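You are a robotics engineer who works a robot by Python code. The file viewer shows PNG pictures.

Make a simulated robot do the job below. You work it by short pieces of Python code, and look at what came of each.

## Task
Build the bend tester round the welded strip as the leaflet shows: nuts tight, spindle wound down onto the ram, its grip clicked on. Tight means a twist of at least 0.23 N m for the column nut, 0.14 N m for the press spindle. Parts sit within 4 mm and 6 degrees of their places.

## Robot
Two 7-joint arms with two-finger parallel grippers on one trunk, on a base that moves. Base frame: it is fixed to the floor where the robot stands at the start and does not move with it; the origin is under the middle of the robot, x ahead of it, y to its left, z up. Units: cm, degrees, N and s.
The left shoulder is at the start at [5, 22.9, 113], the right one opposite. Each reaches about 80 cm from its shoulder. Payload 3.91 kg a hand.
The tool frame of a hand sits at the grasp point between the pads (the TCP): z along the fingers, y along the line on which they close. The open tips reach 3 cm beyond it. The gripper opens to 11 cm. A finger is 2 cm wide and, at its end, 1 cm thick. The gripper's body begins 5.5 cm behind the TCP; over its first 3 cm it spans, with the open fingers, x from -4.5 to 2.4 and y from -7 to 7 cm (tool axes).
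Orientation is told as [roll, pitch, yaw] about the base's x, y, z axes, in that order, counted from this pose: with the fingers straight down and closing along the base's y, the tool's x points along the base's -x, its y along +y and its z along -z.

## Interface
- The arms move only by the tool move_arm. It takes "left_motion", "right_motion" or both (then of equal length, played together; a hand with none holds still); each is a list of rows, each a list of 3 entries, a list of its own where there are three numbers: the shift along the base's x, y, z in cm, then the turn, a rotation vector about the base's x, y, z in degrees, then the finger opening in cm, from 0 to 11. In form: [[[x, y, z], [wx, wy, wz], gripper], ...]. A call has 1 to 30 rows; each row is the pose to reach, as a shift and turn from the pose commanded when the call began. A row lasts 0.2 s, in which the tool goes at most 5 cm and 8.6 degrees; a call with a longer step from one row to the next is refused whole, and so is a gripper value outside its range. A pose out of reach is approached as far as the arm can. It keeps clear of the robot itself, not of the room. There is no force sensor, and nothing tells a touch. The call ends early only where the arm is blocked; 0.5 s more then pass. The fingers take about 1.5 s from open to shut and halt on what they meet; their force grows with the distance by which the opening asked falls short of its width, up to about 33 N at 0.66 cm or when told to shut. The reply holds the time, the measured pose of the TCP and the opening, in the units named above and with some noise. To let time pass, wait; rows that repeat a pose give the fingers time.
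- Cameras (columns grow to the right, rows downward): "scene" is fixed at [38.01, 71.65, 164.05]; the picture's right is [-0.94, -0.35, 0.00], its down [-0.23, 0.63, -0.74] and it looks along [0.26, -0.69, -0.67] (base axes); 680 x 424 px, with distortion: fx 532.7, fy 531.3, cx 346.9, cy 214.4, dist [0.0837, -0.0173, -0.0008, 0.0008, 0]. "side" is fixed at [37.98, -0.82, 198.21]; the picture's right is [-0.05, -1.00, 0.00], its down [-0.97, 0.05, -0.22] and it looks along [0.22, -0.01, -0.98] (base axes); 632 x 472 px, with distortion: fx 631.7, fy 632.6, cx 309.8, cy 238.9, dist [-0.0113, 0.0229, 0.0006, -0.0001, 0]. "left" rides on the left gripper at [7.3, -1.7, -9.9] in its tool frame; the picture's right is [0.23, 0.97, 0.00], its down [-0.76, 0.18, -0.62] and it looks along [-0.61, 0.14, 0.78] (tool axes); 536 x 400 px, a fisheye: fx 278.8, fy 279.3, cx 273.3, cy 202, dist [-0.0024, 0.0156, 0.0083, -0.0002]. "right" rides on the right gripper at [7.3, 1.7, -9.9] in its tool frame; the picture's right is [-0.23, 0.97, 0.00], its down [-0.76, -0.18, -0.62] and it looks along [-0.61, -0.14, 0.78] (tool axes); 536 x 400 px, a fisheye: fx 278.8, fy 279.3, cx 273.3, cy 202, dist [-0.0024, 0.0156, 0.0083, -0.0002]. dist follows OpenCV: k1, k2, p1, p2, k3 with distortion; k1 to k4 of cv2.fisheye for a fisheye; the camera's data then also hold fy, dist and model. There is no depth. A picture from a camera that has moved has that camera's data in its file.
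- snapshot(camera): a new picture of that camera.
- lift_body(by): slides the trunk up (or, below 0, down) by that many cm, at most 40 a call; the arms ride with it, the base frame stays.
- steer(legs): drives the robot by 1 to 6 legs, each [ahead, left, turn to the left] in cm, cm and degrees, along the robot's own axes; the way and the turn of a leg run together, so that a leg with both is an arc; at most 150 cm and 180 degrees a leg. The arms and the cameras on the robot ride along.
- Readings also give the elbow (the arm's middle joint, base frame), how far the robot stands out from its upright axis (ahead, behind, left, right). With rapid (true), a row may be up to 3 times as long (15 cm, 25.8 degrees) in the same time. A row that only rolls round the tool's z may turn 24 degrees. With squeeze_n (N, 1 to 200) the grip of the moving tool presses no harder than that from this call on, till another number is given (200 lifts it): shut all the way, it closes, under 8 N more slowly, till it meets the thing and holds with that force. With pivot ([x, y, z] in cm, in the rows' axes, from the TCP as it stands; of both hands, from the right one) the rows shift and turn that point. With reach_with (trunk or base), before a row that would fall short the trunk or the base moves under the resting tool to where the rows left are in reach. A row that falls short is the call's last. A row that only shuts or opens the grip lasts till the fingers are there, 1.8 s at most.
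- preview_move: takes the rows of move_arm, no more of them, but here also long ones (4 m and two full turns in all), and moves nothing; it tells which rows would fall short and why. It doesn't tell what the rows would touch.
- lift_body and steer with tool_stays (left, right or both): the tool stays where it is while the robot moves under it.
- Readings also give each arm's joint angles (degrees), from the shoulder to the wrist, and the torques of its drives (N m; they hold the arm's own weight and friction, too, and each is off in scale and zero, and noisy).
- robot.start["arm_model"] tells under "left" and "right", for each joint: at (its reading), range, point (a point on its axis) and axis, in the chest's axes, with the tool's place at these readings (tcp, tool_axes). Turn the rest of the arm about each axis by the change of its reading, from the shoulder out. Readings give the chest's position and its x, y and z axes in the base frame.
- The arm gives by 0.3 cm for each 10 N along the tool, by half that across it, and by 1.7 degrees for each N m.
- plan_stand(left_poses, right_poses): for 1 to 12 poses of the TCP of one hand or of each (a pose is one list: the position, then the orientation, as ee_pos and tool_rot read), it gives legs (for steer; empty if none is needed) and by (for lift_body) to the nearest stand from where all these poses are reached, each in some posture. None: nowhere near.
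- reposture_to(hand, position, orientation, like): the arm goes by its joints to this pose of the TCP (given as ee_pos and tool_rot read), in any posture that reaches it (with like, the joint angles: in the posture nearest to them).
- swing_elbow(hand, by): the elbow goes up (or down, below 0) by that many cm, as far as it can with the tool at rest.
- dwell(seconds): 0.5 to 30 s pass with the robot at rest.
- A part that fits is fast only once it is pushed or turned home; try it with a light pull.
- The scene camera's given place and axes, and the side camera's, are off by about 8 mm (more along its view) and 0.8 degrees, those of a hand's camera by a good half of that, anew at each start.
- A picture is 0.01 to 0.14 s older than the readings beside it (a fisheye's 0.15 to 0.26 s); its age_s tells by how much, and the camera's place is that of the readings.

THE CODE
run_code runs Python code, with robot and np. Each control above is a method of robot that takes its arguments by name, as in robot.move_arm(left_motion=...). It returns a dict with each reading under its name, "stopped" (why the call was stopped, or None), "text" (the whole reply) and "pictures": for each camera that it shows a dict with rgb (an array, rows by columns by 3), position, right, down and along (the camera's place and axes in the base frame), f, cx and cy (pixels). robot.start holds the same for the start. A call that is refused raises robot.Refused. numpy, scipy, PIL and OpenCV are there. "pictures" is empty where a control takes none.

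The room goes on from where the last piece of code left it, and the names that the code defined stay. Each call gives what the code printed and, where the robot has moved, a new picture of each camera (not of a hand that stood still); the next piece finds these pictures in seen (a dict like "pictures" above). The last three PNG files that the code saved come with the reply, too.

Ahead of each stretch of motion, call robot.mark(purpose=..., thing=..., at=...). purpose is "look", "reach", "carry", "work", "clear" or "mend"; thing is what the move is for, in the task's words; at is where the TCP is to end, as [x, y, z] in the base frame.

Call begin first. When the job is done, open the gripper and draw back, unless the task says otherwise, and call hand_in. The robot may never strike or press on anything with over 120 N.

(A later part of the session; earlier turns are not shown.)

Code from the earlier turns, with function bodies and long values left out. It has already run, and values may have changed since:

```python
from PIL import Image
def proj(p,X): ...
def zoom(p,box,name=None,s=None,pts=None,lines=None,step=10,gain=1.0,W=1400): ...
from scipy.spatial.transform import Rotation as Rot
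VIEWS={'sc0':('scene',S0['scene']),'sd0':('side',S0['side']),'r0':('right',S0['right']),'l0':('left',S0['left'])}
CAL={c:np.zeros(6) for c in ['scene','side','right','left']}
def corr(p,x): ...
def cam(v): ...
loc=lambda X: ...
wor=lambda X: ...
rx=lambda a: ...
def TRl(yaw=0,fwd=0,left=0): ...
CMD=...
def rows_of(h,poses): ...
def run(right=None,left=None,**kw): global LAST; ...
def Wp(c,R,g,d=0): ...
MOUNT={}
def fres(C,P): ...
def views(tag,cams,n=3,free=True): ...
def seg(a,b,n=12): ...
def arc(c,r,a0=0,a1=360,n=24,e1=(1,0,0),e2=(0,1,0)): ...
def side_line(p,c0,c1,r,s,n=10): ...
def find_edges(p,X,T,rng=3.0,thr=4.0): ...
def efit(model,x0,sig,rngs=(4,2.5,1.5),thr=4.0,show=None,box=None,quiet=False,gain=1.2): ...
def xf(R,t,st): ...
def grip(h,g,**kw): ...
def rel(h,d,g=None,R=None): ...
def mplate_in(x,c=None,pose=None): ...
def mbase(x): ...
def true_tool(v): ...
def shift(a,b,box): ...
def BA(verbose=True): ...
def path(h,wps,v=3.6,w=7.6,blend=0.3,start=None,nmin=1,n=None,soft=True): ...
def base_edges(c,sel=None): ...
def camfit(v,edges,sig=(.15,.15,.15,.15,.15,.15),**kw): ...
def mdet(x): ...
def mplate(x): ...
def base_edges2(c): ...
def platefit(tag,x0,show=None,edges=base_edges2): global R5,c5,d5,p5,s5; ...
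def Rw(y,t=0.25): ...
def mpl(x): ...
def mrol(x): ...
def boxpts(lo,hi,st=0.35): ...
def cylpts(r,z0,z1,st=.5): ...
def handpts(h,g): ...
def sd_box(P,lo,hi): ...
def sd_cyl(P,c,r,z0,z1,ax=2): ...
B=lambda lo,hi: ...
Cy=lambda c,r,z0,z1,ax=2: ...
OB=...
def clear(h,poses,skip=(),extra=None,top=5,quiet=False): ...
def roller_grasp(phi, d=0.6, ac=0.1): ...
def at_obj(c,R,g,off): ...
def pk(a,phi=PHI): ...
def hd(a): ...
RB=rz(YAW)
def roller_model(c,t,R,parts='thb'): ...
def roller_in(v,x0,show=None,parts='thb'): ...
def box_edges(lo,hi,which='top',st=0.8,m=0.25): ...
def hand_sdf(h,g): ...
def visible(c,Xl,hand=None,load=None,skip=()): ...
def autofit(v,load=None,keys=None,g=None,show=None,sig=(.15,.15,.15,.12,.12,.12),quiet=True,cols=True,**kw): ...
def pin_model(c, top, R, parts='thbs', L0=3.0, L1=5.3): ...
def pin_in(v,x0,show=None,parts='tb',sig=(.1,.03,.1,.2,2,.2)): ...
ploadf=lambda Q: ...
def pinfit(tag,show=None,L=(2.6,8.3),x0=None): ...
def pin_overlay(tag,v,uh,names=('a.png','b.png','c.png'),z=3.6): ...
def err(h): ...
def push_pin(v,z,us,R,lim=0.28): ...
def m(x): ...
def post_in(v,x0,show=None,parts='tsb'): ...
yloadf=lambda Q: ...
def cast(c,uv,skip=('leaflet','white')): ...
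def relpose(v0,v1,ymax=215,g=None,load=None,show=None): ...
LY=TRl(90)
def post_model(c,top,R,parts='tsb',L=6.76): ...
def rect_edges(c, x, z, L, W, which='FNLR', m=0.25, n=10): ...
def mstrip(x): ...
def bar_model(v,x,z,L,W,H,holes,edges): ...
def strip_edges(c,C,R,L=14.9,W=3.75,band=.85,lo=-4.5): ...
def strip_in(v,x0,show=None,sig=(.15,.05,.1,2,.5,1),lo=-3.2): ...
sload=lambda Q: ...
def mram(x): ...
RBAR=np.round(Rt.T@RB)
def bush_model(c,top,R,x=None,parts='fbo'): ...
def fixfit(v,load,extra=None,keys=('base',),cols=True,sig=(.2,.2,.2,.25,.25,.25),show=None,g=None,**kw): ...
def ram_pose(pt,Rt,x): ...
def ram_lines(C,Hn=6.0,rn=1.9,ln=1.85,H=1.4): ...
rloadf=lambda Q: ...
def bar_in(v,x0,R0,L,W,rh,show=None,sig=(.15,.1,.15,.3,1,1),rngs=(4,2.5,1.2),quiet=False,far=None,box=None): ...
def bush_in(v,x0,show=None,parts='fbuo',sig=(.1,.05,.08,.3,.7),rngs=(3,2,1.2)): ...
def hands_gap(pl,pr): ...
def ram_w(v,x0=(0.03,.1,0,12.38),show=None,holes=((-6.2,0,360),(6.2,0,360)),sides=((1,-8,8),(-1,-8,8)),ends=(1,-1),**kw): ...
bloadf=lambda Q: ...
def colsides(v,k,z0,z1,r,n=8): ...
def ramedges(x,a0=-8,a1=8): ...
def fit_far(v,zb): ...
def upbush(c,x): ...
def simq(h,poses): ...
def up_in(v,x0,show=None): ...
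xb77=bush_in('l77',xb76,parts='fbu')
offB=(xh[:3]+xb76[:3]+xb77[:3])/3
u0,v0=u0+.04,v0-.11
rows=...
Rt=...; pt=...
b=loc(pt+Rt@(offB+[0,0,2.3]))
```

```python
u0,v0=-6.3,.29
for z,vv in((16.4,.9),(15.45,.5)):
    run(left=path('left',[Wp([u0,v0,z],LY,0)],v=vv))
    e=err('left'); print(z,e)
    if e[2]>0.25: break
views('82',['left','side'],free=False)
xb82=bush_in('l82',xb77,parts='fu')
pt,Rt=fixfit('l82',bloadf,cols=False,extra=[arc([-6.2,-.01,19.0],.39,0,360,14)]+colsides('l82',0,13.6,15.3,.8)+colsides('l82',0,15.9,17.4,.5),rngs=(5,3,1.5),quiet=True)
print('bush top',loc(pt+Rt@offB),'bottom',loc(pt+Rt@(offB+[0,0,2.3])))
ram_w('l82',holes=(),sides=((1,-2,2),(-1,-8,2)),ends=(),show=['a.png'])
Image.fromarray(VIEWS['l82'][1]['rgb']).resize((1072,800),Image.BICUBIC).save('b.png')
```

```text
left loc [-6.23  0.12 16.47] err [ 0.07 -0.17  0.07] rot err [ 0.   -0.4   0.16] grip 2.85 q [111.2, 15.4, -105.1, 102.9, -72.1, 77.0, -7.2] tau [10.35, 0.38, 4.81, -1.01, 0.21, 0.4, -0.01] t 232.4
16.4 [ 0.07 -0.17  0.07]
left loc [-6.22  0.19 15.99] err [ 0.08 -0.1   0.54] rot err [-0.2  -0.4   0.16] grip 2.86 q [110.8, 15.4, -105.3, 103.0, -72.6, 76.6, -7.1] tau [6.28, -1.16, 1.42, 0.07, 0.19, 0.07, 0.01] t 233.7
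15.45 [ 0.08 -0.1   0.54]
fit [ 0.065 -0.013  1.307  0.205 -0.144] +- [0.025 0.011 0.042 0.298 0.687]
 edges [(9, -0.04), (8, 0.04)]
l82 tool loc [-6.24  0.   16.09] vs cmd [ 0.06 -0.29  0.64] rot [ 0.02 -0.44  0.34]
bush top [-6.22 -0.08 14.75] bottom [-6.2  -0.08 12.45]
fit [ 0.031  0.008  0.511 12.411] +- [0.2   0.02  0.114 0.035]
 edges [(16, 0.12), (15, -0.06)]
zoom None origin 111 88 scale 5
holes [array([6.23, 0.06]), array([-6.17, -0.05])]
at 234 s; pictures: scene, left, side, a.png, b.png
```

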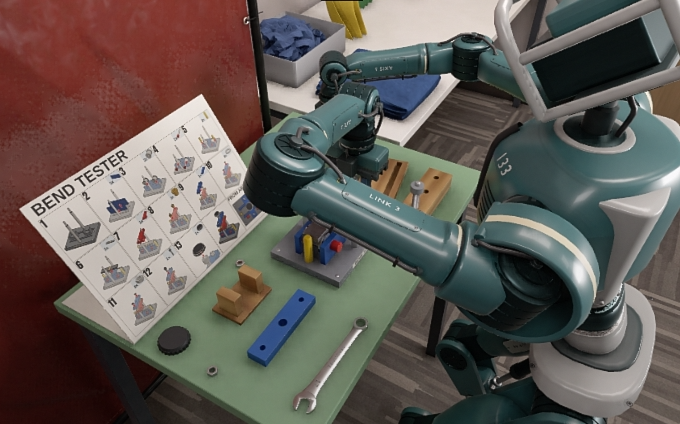

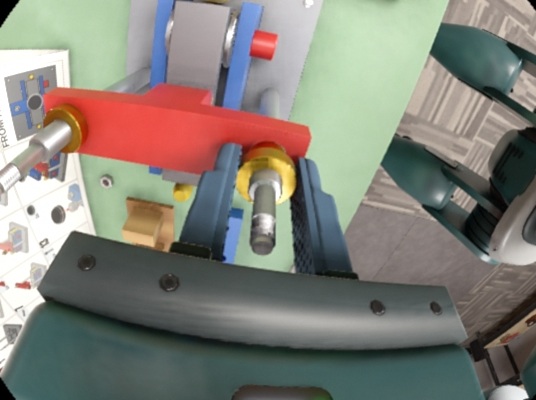

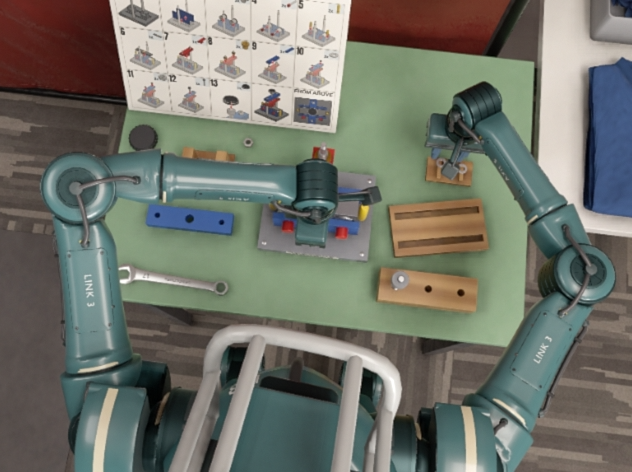

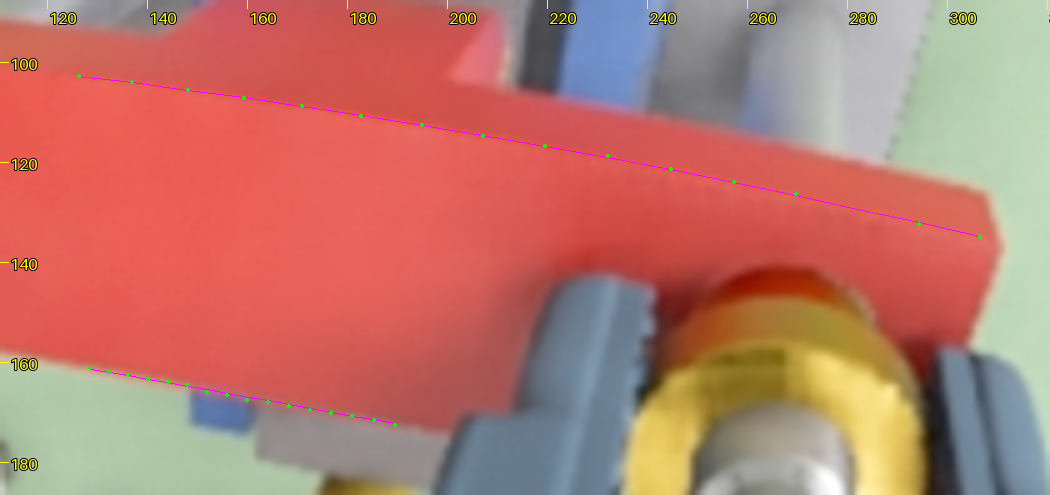

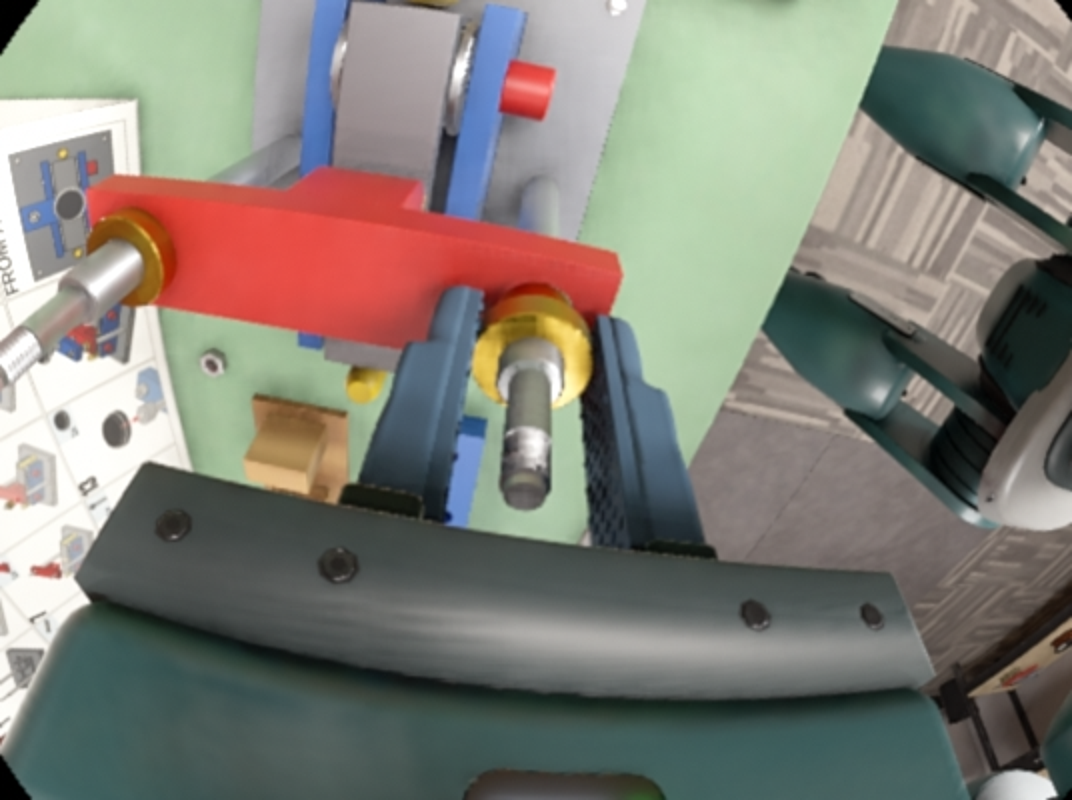

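```python
robot.mark(purpose='work',thing='brass bush (near column): work it into the hole',at=list(wor([-6.2,0,15.4])))
rows=[Wp([u0,v0+.05,15.85],LY,0),Wp([u0,v0+.15,16.0],LY,0),Wp([u0,v0+.25,15.95],LY,0),Wp([u0,v0+.25,15.85],TRl(85),0),Wp([u0,v0+.25,15.7],TRl(79),0),Wp([u0,v0+.25,15.6],TRl(74),0),Wp([u0,v0+.25,15.55],TRl(72),0)]
run(left=rows)
print(err('left'))
views('83',['left','side'],free=False)
Image.fromarray(VIEWS['l83'][1]['rgb']).resize((1072,800),Image.BICUBIC).save('b.png')
```

```text
left loc [-6.21  0.08 15.62] err [ 0.09 -0.46  0.07] rot err [-0.63 -0.01  0.26] grip 2.86 q [108.6, 16.3, -103.7, 103.2, -74.2, 77.6, -24.7] tau [9.56, 1.92, 3.38, -0.38, 0.22, 1.6, -0.07] t 235.4
[ 0.09 -0.46  0.07]
at 235 s; pictures: scene, left, side, b.png
```

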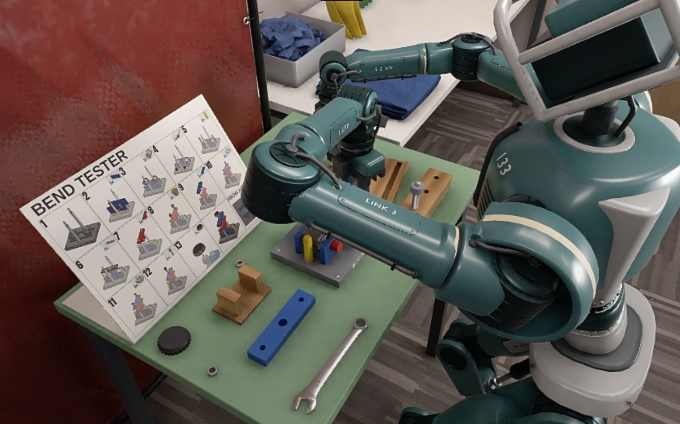

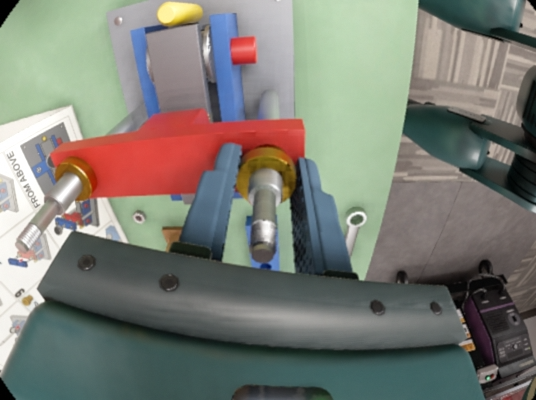

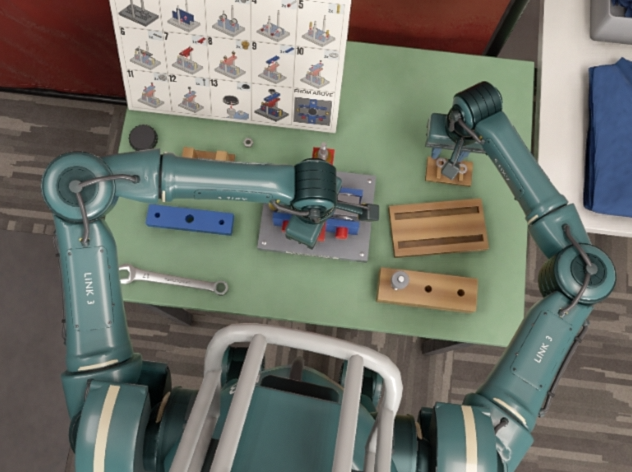

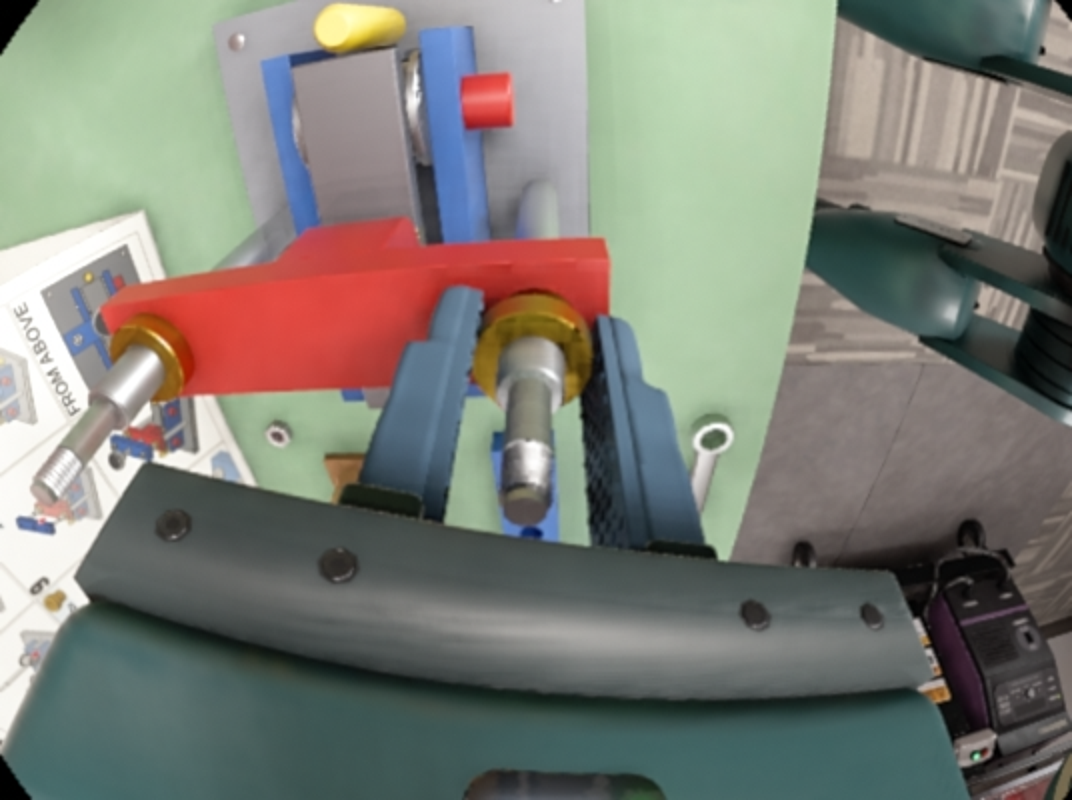

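```python
L72=TRl(72)
run(left=path('left',[Wp([u0,.22,15.4],L72,0)],n=3))
robot.mark(purpose='clear',thing='brass bush (near column)',at=list(wor([-6.2,0,23])))
run(left=[Wp([u0,.22,15.5],L72,3.7)]*3)
views('84',['left','side'],free=False)
pt,Rt=fixfit('l84',None,cols=False,extra=[arc([-6.2,-.01,19.0],.39,0,360,14),arc([6.21,-.01,19.0],.39,0,360,14)]+colsides('l84',0,13.6,15.3,.8)+colsides('l84',0,15.9,17.4,.5),rngs=(6,3,1.5),quiet=True)
c=cam('l84')
zoom(c,(10,100,330,270),'a.png',s=4,lines=[proj(c,wor(arc([u,0,z],1.47,150,390)[0])) for z in(13.28,12.38) for u in(-6.2,6.21)],gain=1.2)
```

```text
left loc [-6.03  0.19 15.44] err [ 0.27 -0.03  0.04] rot err [-0.32 -0.    0.16] grip 2.86 q [108.5, 15.9, -103.8, 103.0, -74.3, 77.7, -24.7] tau [10.06, 1.06, 4.46, -0.68, 0.2, 0.48, -0.01] t 236.0
left loc [-6.06  0.21 15.45] err [ 0.24 -0.01 -0.05] rot err [-0.15 -0.48  0.26] grip 3.67 q [108.7, 15.8, -103.9, 103.2, -74.6, 77.7, -24.3] tau [10.64, -0.11, 5.53, -1.56, 0.11, -0.06, -0.06] t 236.7
l84 tool loc [-6.17  0.12 15.61] vs cmd [ 0.13 -0.1   0.11] rot [-0.19 -0.11  0.19]
zoom a.png origin 10 100 scale 4
at 237 s; pictures: scene, left, side, a.png
```

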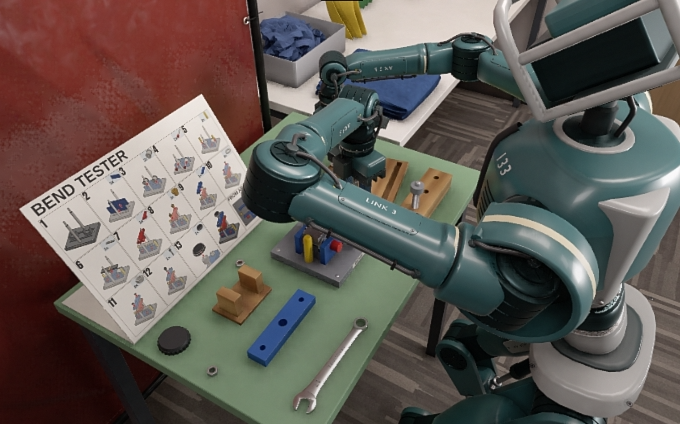

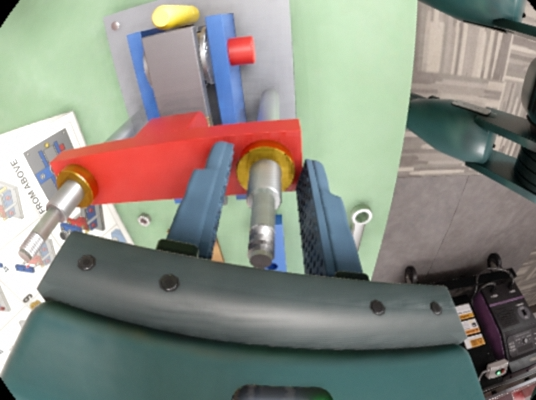

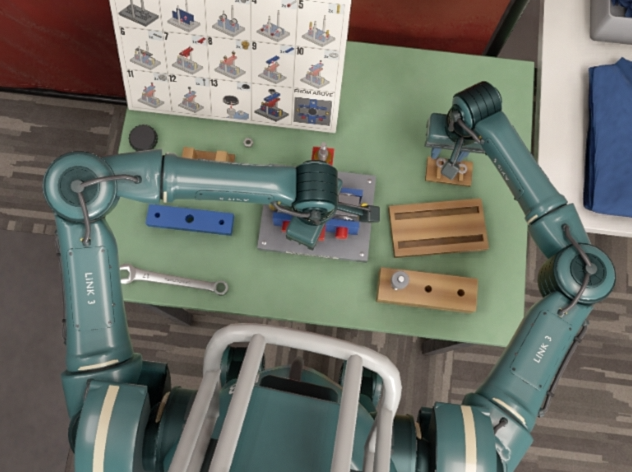

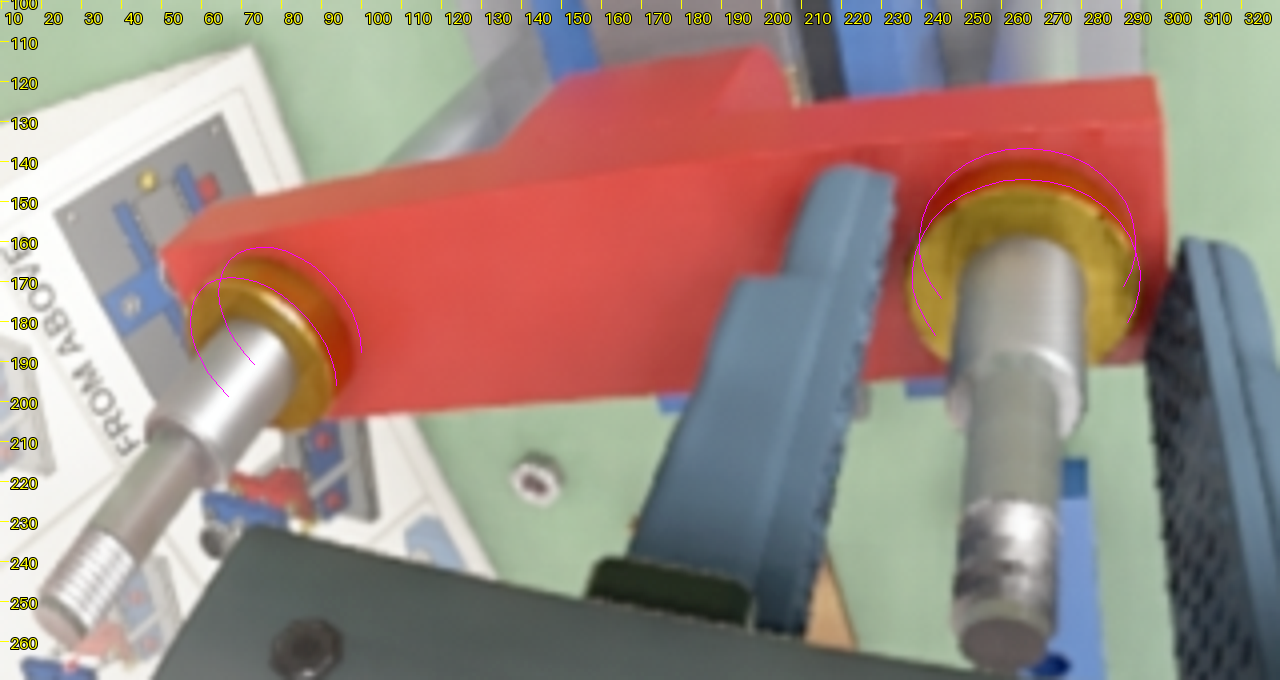

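```python
OB['bushN']=Cy([-6.2,0],1.5,12.38,13.3)
def mcross(x):
    z,L,W,r,rm=x[3:8]; H=x[8]
    M=bar_model('l50',x,z,L,W,H,[(-6.2,r),(0,rm)],[('N',-7.8,2,0),('F',-7.8,0,0),('R',0)])
    M+=bar_model('l55',x,z,L,W,H,[(-6.2,r),(0,rm),(6.2,r)],[('N',-7.8,7,0),('F',-7.8,1,0),('F',-7.8,0,1),('R',0)])
    M+=bar_model('l63',x,z,L,W,H,[(-6.2,r),(6.2,r)],[('F',-7.8,-2.5,0),('F',3,7.8,0),('N',3,7.8,1),('N',-7.8,-1,1),('L',0),('R',0)])
    M+=bar_model('l57',x,z,L,W,H,[(-6.2,r),(0,rm),(6.2,r)],[('N',-7.8,7.8,0),('F',-7.8,7.8,0),('L',0)])
    M+=bar_model('sd61',x,z,L,W,H,[(-6.2,r),(0,rm),(6.2,r)],[('F',-7.8,7.8,0),('L',0)])
    return M
xc=efit(mcross,[-4.4,24.2,.3,0.0,16.4,4.0,.54,.82,1.8],[.3,.3,1,.1,.2,.1,.05,.05,.1],rngs=(4,2.5,1.5),show=['x.png','x.png','a.png'])
pl=path('left',[Wp([u0+.05,.22,23.2],L72,3.7),Wp([-5.2,14,22],TRl(85),6),Wp([xc[0]-.08,xc[1]+.08,6.6],TRl(90+xc[2]),6.4)],blend=.42,v=3.2)
clear('left',pl); print(robot.preview_move(left_motion=rows_of('left',pl))['text'])
robot.mark(purpose='reach',thing='blue crosshead',at=list(wor([xc[0],xc[1],1.2])))
run(left=pl)
views('85',['left','side','scene'])
Image.fromarray(VIEWS['l85'][1]['rgb']).resize((1072,800),Image.BICUBIC).save('b.png')
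zoom(cam('sc85'),(280,145,380,265),'c.png',s=9,gain=1.2)
```

```text
Traceback (most recent call last):
  File "code24", line 27, in efit
    E=[find_edges(p,X,T,rng,thr) for p,X,T in model(x)]
                                              ~~~~~^^^
  File "code150", line 8, in mcross
    M+=bar_model('sd61',x,z,L,W,H,[(-6.2,r),(0,rm),(6.2,r)],[('F',-7.8,7.8,0),('L',0)])
       ~~~~~~~~~^^^^^^^^^^^^^^^^^^^^^^^^^^^^^^^^^^^^^^^^^^^^^^^^^^^^^^^^^^^^^^^^^^^^^^^
  File "code103", line 6, in bar_model
    c=cam(v) if isinstance(v,str) else v
      ~~~^^^
  File "code8", line 3, in cam
    c,p=VIEWS[v]; return corr(p,CAL[c]+VN.get(v,0))
        ~~~~~^^^
KeyError: 'sd61'
at 237 s; pictures: none, as the robot has not moved
```

```python
def mcross(x):
    z,L,W,r,rm=x[3:8]; H=x[8]
    M=bar_model('l50',x,z,L,W,H,[(-6.2,r),(0,rm)],[('N',-7.8,2,0),('F',-7.8,0,0),('R',0)])
    M+=bar_model('l55',x,z,L,W,H,[(-6.2,r),(0,rm),(6.2,r)],[('N',-7.8,7,0),('F',-7.8,1,0),('F',-7.8,0,1),('R',0)])
    M+=bar_model('l63',x,z,L,W,H,[(-6.2,r),(6.2,r)],[('F',-7.8,-2.5,0),('F',3,7.8,0),('N',3,7.8,1),('N',-7.8,-1,1),('L',0),('R',0)])
    M+=bar_model('l57',x,z,L,W,H,[(-6.2,r),(0,rm),(6.2,r)],[('N',-7.8,7.8,0),('F',-7.8,7.8,0),('L',0)])
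    M+=bar_model('sd54',x,z,L,W,H,[(-6.2,r),(0,rm),(6.2,r)],[('F',-7.8,7.8,0),('L',0)])
    return M
xc=efit(mcross,[-4.4,24.2,.3,0.0,16.4,4.0,.54,.82,1.8],[.3,.3,1,.1,.2,.1,.05,.05,.1],rngs=(4,2.5,1.5),show=['x.png','x.png','a.png'])
pl=path('left',[Wp([u0+.05,.22,23.2],L72,3.7),Wp([-5.2,14,22],TRl(85),6),Wp([xc[0]-.08,xc[1]+.08,6.6],TRl(90+xc[2]),6.4)],blend=.42,v=3.2)
cl=clear('left',pl); print(robot.preview_move(left_motion=rows_of('left',pl))['text'])
assert cl[0][1][0]>0.15
robot.mark(purpose='reach',thing='blue crosshead',at=list(wor([xc[0],xc[1],1.2])))
run(left=pl)
views('85',['left','side','scene'])
Image.fromarray(VIEWS['l85'][1]['rgb']).resize((1072,800),Image.BICUBIC).save('b.png')
zoom(cam('sc85'),(280,145,380,265),'c.png',s=9,gain=1.2)
```

```text
fit [-4.452 24.193  0.361  0.065 16.489  3.993  0.496  0.816  1.892] +- [0.004 0.008 0.047 0.007 0.027 0.013 0.006 0.008 0.02 ]
 edges [(16, -0.21), (16, -0.03), (10, -0.27), (10, -0.14), (6, -0.08), (16, -0.3), (16, -0.09), (16, 0.03), (10, 0.3), (10, 0.27), (10, -0.17), (6, 0.28), (12, 0.27), (14, 0.25), (10, 0.09), (10, 0.2), (10, -0.02), (10, -0.09), (6, 1.47), (0, None), (16, 0.07), (16, 0.22), (16, 0.17), (10, 0.37), (10, -0.25), (6, -0.6), (16, 0.15), (16, 0.08), (16, 0.16), (10, -0.1), (6, -0.42)]
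zoom None origin 350 55 scale 6
zoom None origin 349 67 scale 4
zoom None origin 68 125 scale 4
clearance ['finger-bushN 0.43 @0', 'finger-colN 0.89 @0', 'finger-studN 1.16 @2', 'finger-ram 1.31 @0', 'finger-nose 3.04 @0']
every row is in reach
left loc [-4.43 24.26  6.51] err [ 0.1  -0.01 -0.09] rot err [-0.3 -0.3 -0. ] grip 6.41 q [101.8, 55.7, -115.3, 114.1, -90.3, 72.9, -32.7] tau [9.16, -1.38, 5.43, 0.12, 0.09, -0.08, -0.03] t 240.5
zoom c.png origin 280 145 scale 9
at 241 s; pictures: scene, left, side, a.png, b.png, c.png
```

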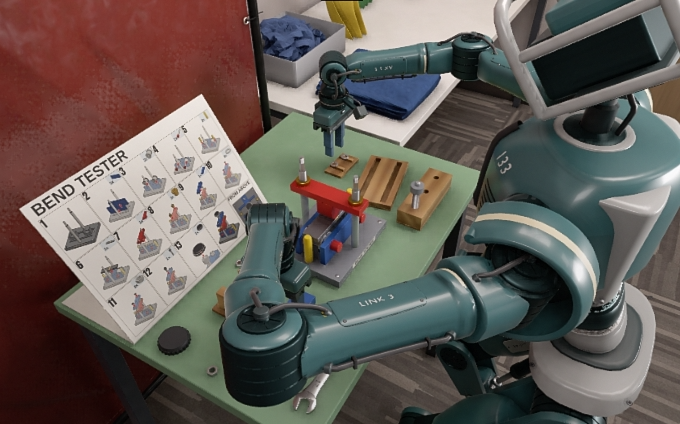

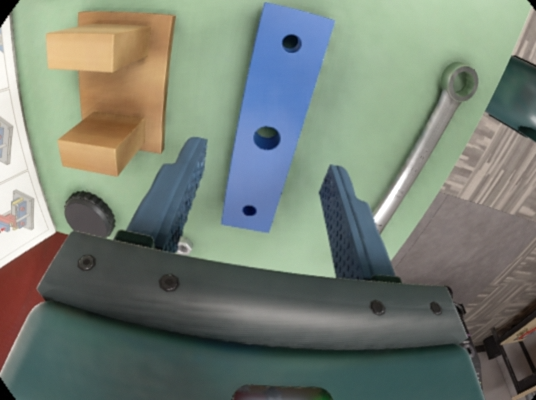

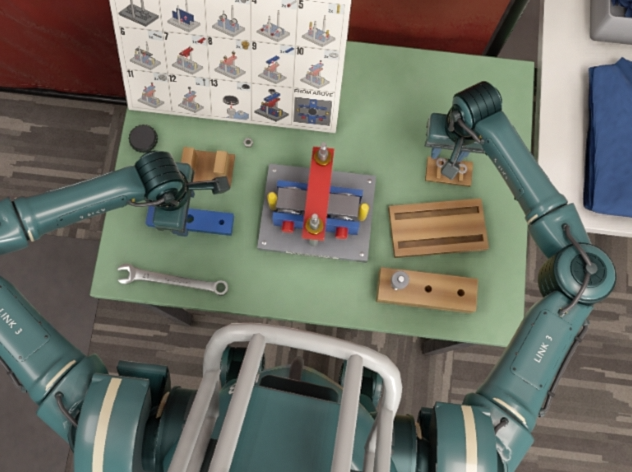

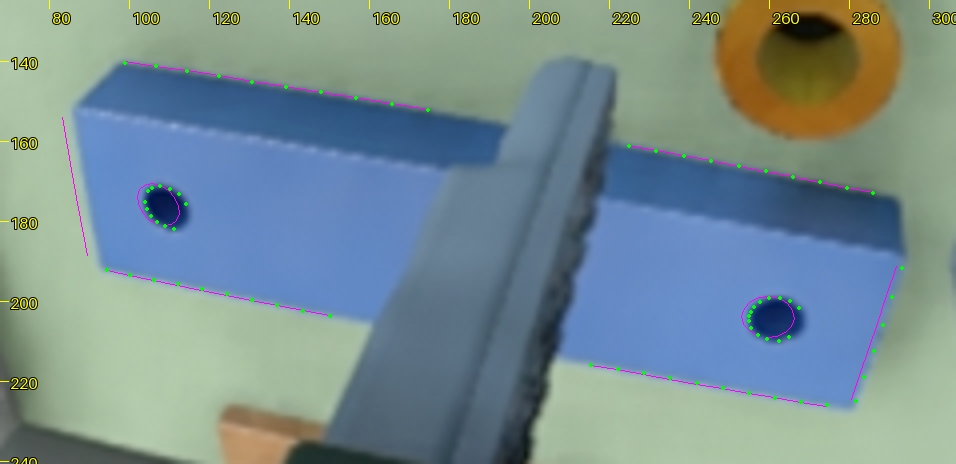

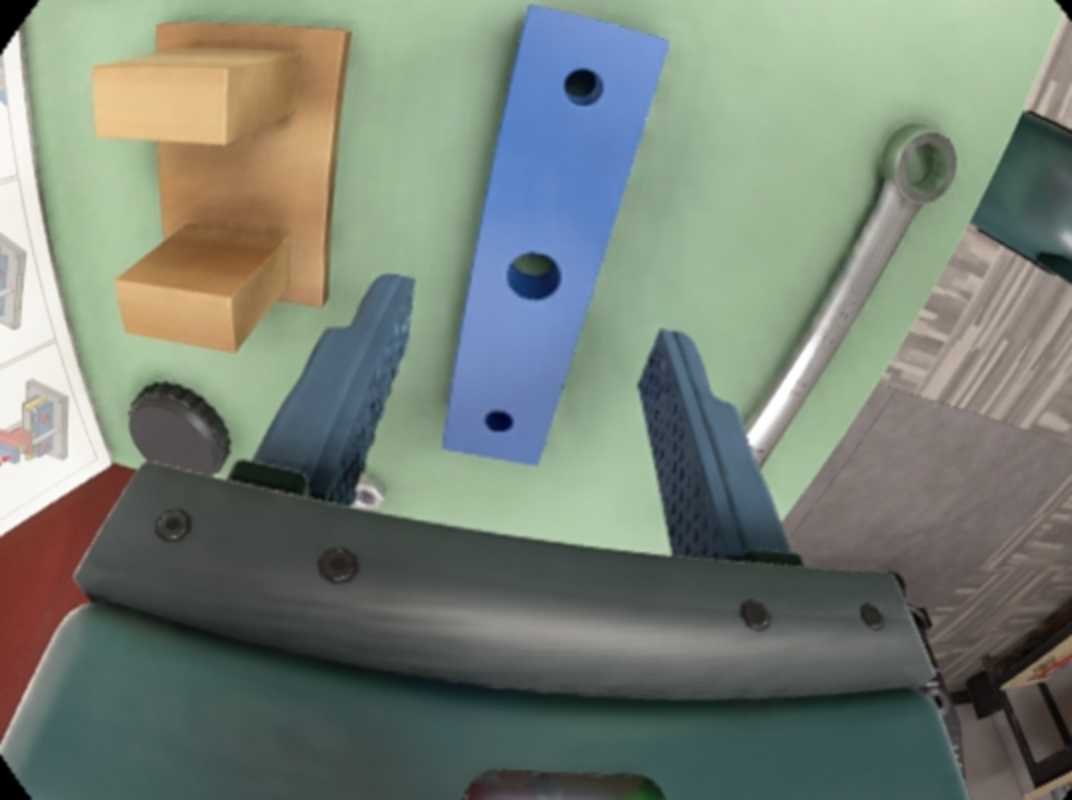

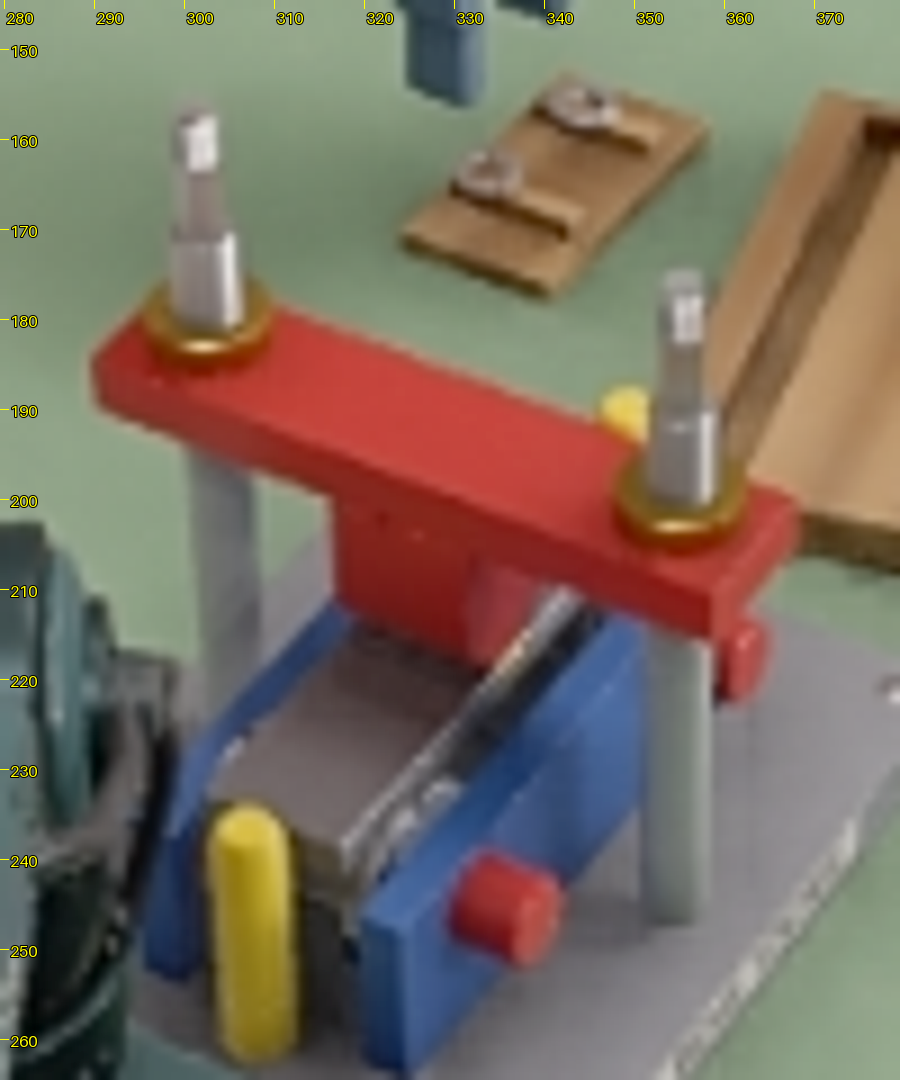

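```python
x85=efit(lambda x:bar_model('l85',x,x[3],x[4],x[5],1.8,[(6.2,x[6]),(-6.2,x[6]),(0,x[7])],[('F',-7.8,7.8,0),('N',-7.8,7.8,0),('L',0),('R',0)]),[xc[0],xc[1],xc[2],0,16.4,4,.53,.82],[.3,.3,1,.2,.2,.1,.05,.05],rngs=(3,2,1.5))
pt,Rt=true_tool('l85'); print('tool',loc(pt)); d=x85[:2]-loc(pt)[:2]; cB=loc(CMD['left'][0]); print(d)
zt=1.16+(x85[3]+0.0)*0
LC=TRl(90+x85[2])
run(left=path('left',[Wp([cB[0]+d[0],cB[1]+d[1],1.25],LC,5.4)],v=1.6))
grip('left',0)
views('86',['left'])
def cross_in(v,x0,show=None,sig=(.15,.1,.15,.3,1,1),rngs=(4,2.5,1.2),quiet=False,near=True,far=True):
    h=VIEWS[v][0]; c=dict(corr(MOUNT[h],CAL[h]),rgb=VIEWS[v][1]['rgb']); W=4.0;L=16.4
    def m(x):
        R=Rot.from_rotvec(np.radians(x[3:6])).as_matrix()@RBAR; C=x[:3]; P=lambda a,b:C+R@np.array([a,b,0])
        M=[(c,)+seg(P(s*W/2,-7.6),P(s*W/2,-1.6),10) for s in(-1,1)]+[(c,)+seg(P(s*W/2,2.2),P(s*W/2,5.5),5) for s in(-1,1)]+[(c,)+seg(P(-W/2+.3,-L/2),P(W/2-1.2,-L/2),8)]
        M.append((c,)+arc(P(0,0),.82,0,360,16,R[:,0],R[:,1]))
        if near: M.append((c,)+arc(P(0,-6.2),.53,0,360,14,R[:,0],R[:,1]))
        if far: M.append((c,)+arc(P(0,6.2),.53,-180,0,10,R[:,0],R[:,1]))
        return M
    return efit(m,x0,sig,show=show,rngs=rngs,quiet=quiet)
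x86=cross_in('l86',[0,0,1.2,0,0,0],show=['a.png'])
```

```text
fit [-4.375 24.257  0.398  0.102 16.408  3.97   0.53   0.848] +- [0.005 0.01  0.057 0.022 0.028 0.015 0.006 0.008]
 edges [(16, 0.19), (16, -0.17), (16, 0.03), (10, -0.03), (10, -0.01), (6, -0.08), (6, 0.01)]
tool [-4.42 24.26  6.57]
[ 0.05 -0.  ]
left loc [-4.4  24.21  1.19] err [ 0.08 -0.06 -0.06] rot err [ 0.1  -0.4  -0.14] grip 5.49 q [97.4, 53.1, -119.9, 111.7, -95.3, 66.0, -31.2] tau [9.43, -0.76, 5.37, 0.5, 0.1, -0.16, 0.01] t 242.6
left loc [-4.4  24.22  1.19] err [ 0.08 -0.05 -0.06] rot err [ 0.1  -0.4  -0.14] grip 3.97 q [97.4, 53.1, -119.9, 111.7, -95.3, 66.0, -31.2] tau [9.59, -1.31, 5.27, 0.63, 0.04, -0.16, -0.02] t 243.7
fit [-0.006 -0.007  1.017  0.109 -0.158  0.009] +- [0.006 0.005 0.012 0.304 0.13  0.054]
 edges [(10, -0.12), (10, 0.03), (5, -0.27), (5, 0.45), (8, 0.05), (16, -0.57), (14, -0.37), (9, 0.02)]
zoom None origin 198 0 scale 3
at 244 s; pictures: scene, left, side, a.png
```

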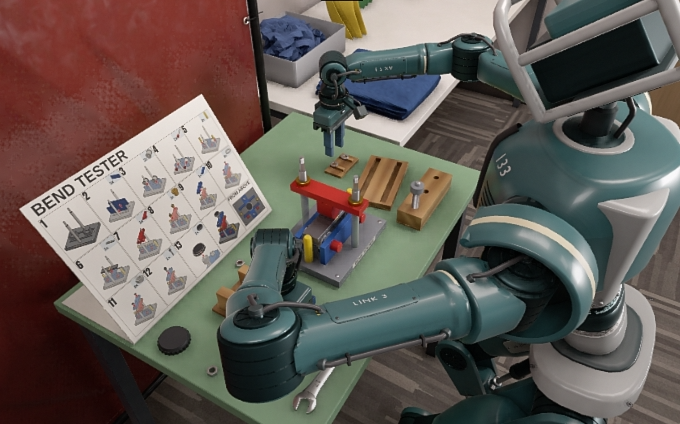

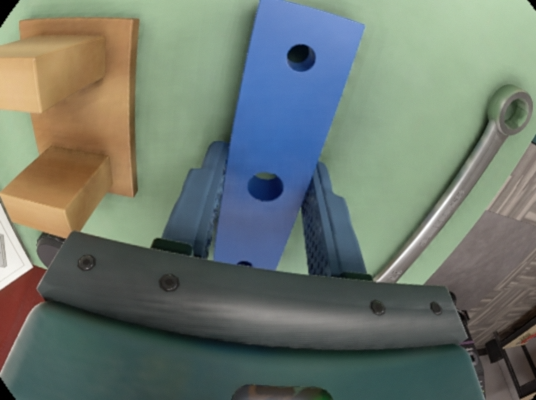

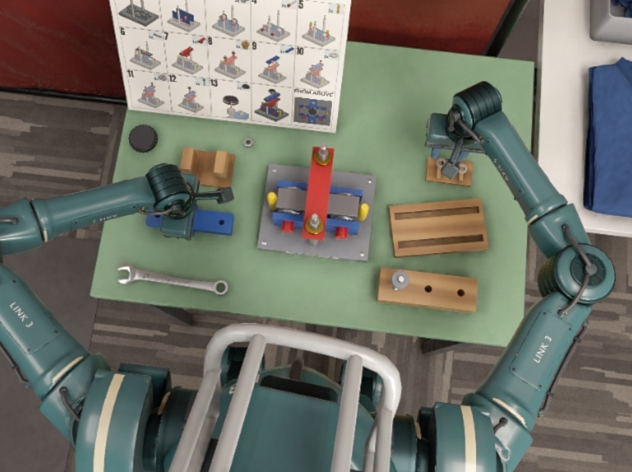

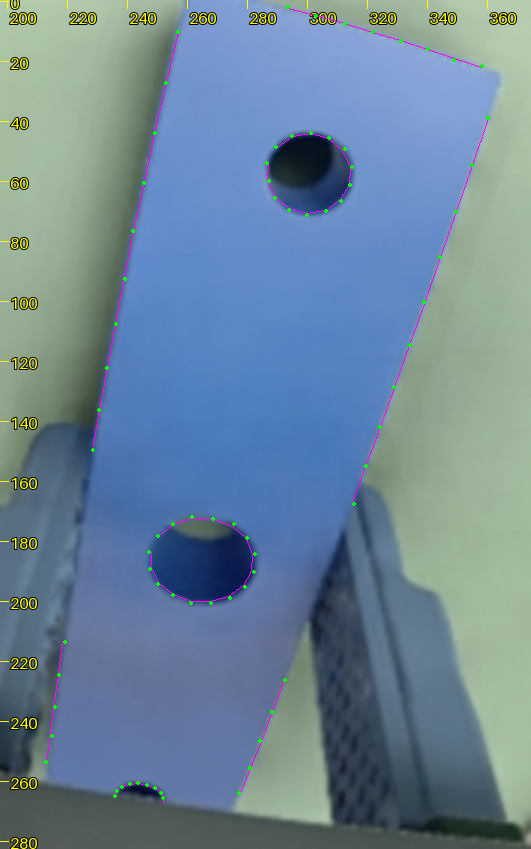

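```python
OB.pop('cross',None)
cload=boxpts([-8.2,-2,1.02],[8.2,2,3.02]); cB=loc(CMD['left'][0])
L0c=rx(.25)@TRl(-.12)
pl=path('left',[Wp([cB[0],cB[1],11],LC,0),Wp([-1.5,13,24.5],TRl(30),0),Wp([-.05,1.5,25],L0c,0),Wp([-.05,.13,22.6],L0c,0)],blend=.45,v=3.0)
cl=clear('left',pl,extra=cload,top=8,skip=('table',)); print(len(pl),robot.preview_move(left_motion=rows_of('left',pl))['text'])
assert cl[0][1][0]>0.4
robot.mark(purpose='carry',thing='blue crosshead',at=list(wor([0,0,18.6])))
run(left=pl)
views('87',['left','side','scene'])
x87=cross_in('l87',x86,sig=(.15,.1,.3,.3,1,1))
cloadf=lambda Q:sd_box(Q,[-8.25,-2.05,1.0],[8.25,2.05,3.05])
pt,Rt=fixfit('l87',cloadf,cols=False,show=['a.png'])
ram_pose(pt,Rt,x87)
c=cam('l87'); zoom(c,(275,30,330,85),'b.png',s=16,lines=[proj(c,wor(arc([-6.2,-.01,19],.39)[0]))],gain=1.4)
zoom(cam('sc87'),(290,135,380,200),'c.png',s=12,gain=1.2)
```

```text
clearance ['load-studN 0.58 @19', 'load-studF 0.58 @19', 'load-colN 3.98 @19', 'load-colF 3.98 @19', 'finger-studN 4.73 @19', 'body-stand 4.79 @0', 'finger-studF 4.84 @19', 'load-base 5.56 @0']
20 every row is in reach
left loc [ 0.2  -0.05 22.46] err [ 0.25 -0.18 -0.14] rot err [-0.25 -0.1   0.28] grip 3.97 q [108.8, 13.1, -95.7, 85.3, -71.8, 90.2, -108.8] tau [16.34, 0.66, 8.54, -2.6, 0.12, 0.03, -0.06] t 248.0
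fit [-0.002 -0.02   1.009  0.156  0.044 -0.039] +- [0.005 0.005 0.011 0.291 0.136 0.061]
 edges [(10, 0.03), (10, 0.01), (5, -0.35), (5, 0.53), (8, 0.02), (16, -0.5), (14, -0.6), (10, 0.13)]
fit [ 0.043  0.002  0.084  0.076 -0.014  0.007] +- [0.118 0.096 0.054 0.171 0.161 0.118]
 edges [(17, 0.0), (18, -0.03), (2, -0.06), (11, 0.07)]
zoom None origin 160 0 scale 4
l87 tool loc [ 0.17  0.07 22.46] vs cmd [ 0.22 -0.06 -0.14] rot [-0.23 -0.05  0.22]
centre [ 0.17  0.05 21.45] holes [ 6.37  0.06 21.45] [-6.03  0.03 21.45] tilt axis z [-0.  0.  1.]
zoom b.png origin 275 30 scale 16
zoom c.png origin 290 135 scale 12
at 248 s; pictures: scene, left, side, a.png, b.png, c.png
```

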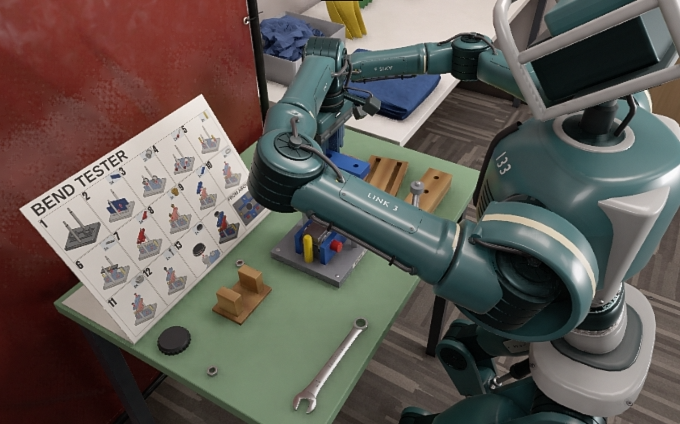

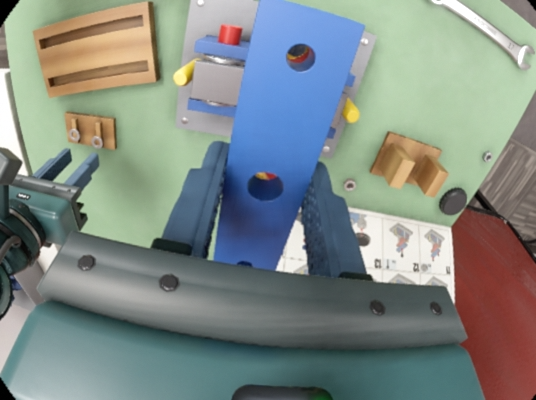

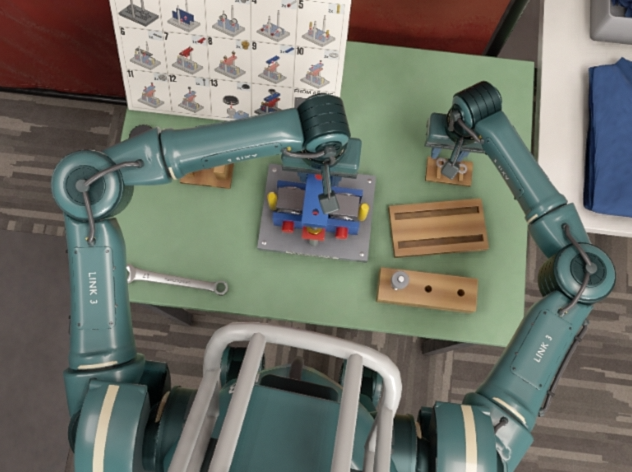

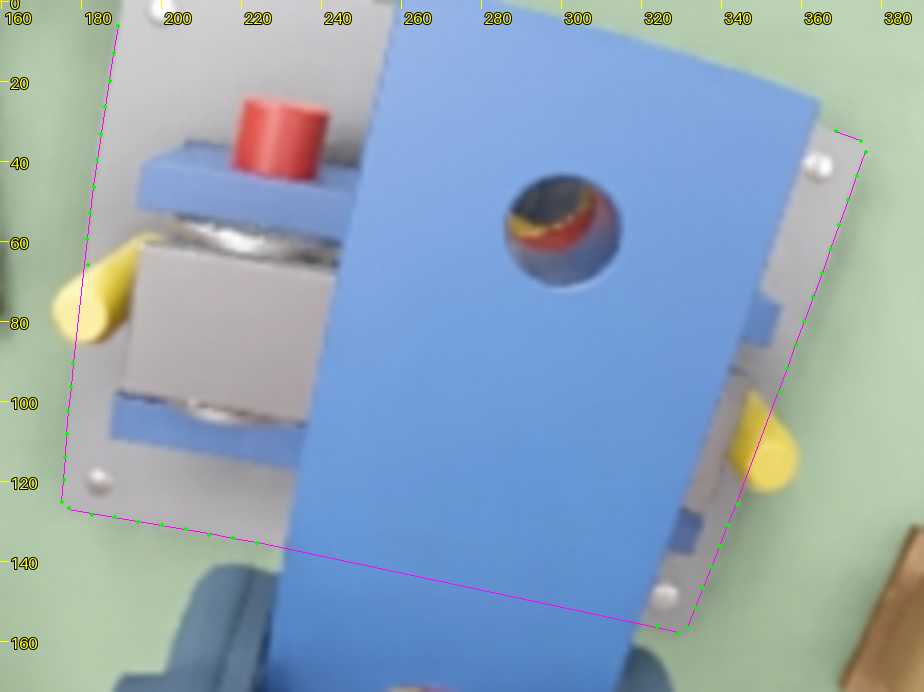

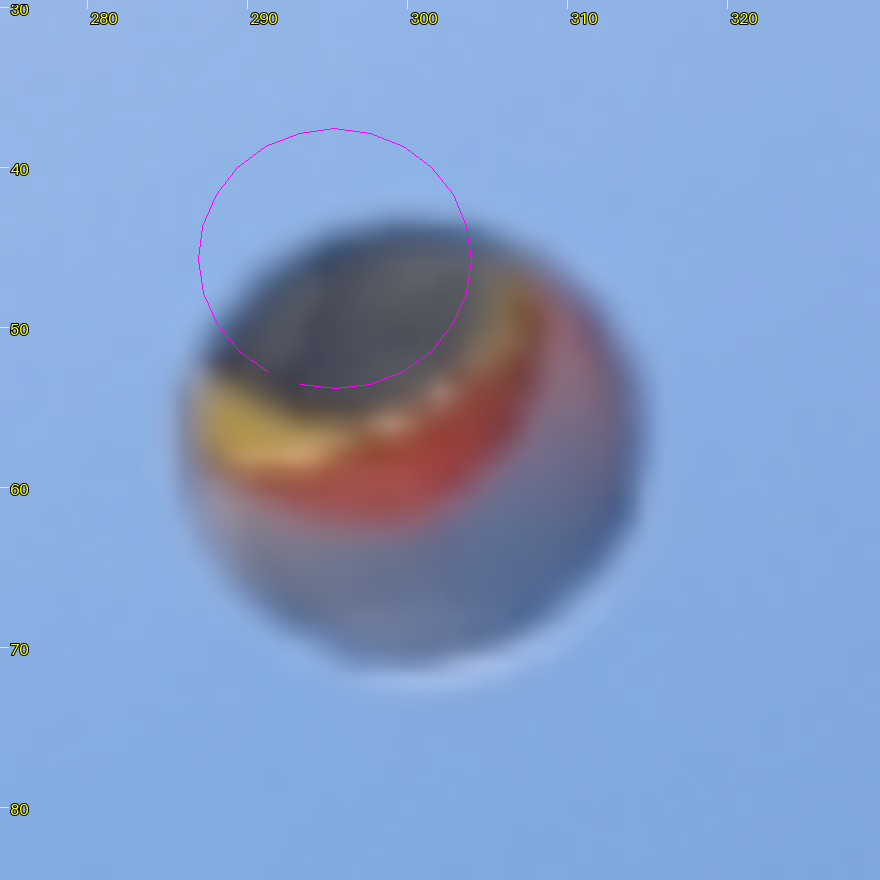

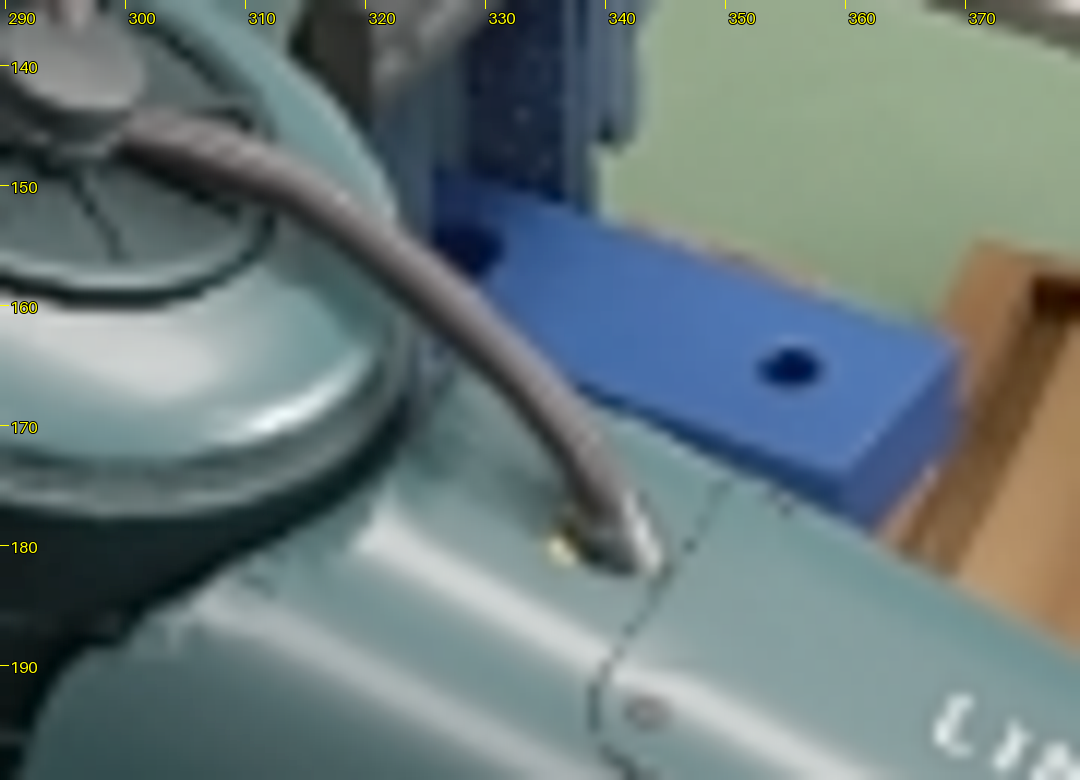

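```python
pt,Rt=fixfit('l87',cloadf,cols=False,extra=[arc([-6.2,-.01,18.75],.49,-30,70,8)],rngs=(3,2,1.2))
ram_pose(pt,Rt,x87)
sv={k:OB.pop(k) for k in('ram','nose','bushN','bushF')}
OB['stand']=B([3,17,-1.9],[10,28,-1.85])
xr_=relpose('l56','l87',ymax=200,g=4.0,load=lambda Q:sd_box(Q,[-8.6,-2.4,.7],[8.6,2.4,3.3]),show='a.png')
OB.update(sv); OB['stand']=B([3.5,18,-1.85],[9.5,27.2,3.8])
p56,R56=true_tool('l56'); print(loc(p56)+xr_[:3])
ram_pose(p56+RB@xr_[:3],Rot.from_rotvec(np.radians(RB@xr_[3:6])).as_matrix()@R56,x87)
```

```text
fit [ 0.049 -0.042  0.061  0.001 -0.024  0.007] +- [0.023 0.023 0.024 0.051 0.049 0.073]
 edges [(17, -0.01), (18, -0.02), (2, -0.02), (11, 0.08), (8, 0.05)]
l87 tool loc [ 0.13  0.06 22.46] vs cmd [ 0.18 -0.07 -0.14] rot [-0.22 -0.13  0.21]
centre [ 0.14  0.04 21.45] holes [ 6.34  0.06 21.46] [-6.06  0.03 21.44] tilt axis z [-0.  0.  1.]
rel l56 -> l87 [-0.025  0.101  0.334  0.456 -0.369 -0.197] n 2762 rms 11.035539256656357
zoom a.png origin 0 0 scale 2
[ 0.08  0.06 22.47]
centre [ 0.09  0.04 21.46] holes [ 6.29  0.05 21.48] [-6.11  0.03 21.43] tilt axis z [-0.  0.  1.]
at 248 s; pictures: a.png
```

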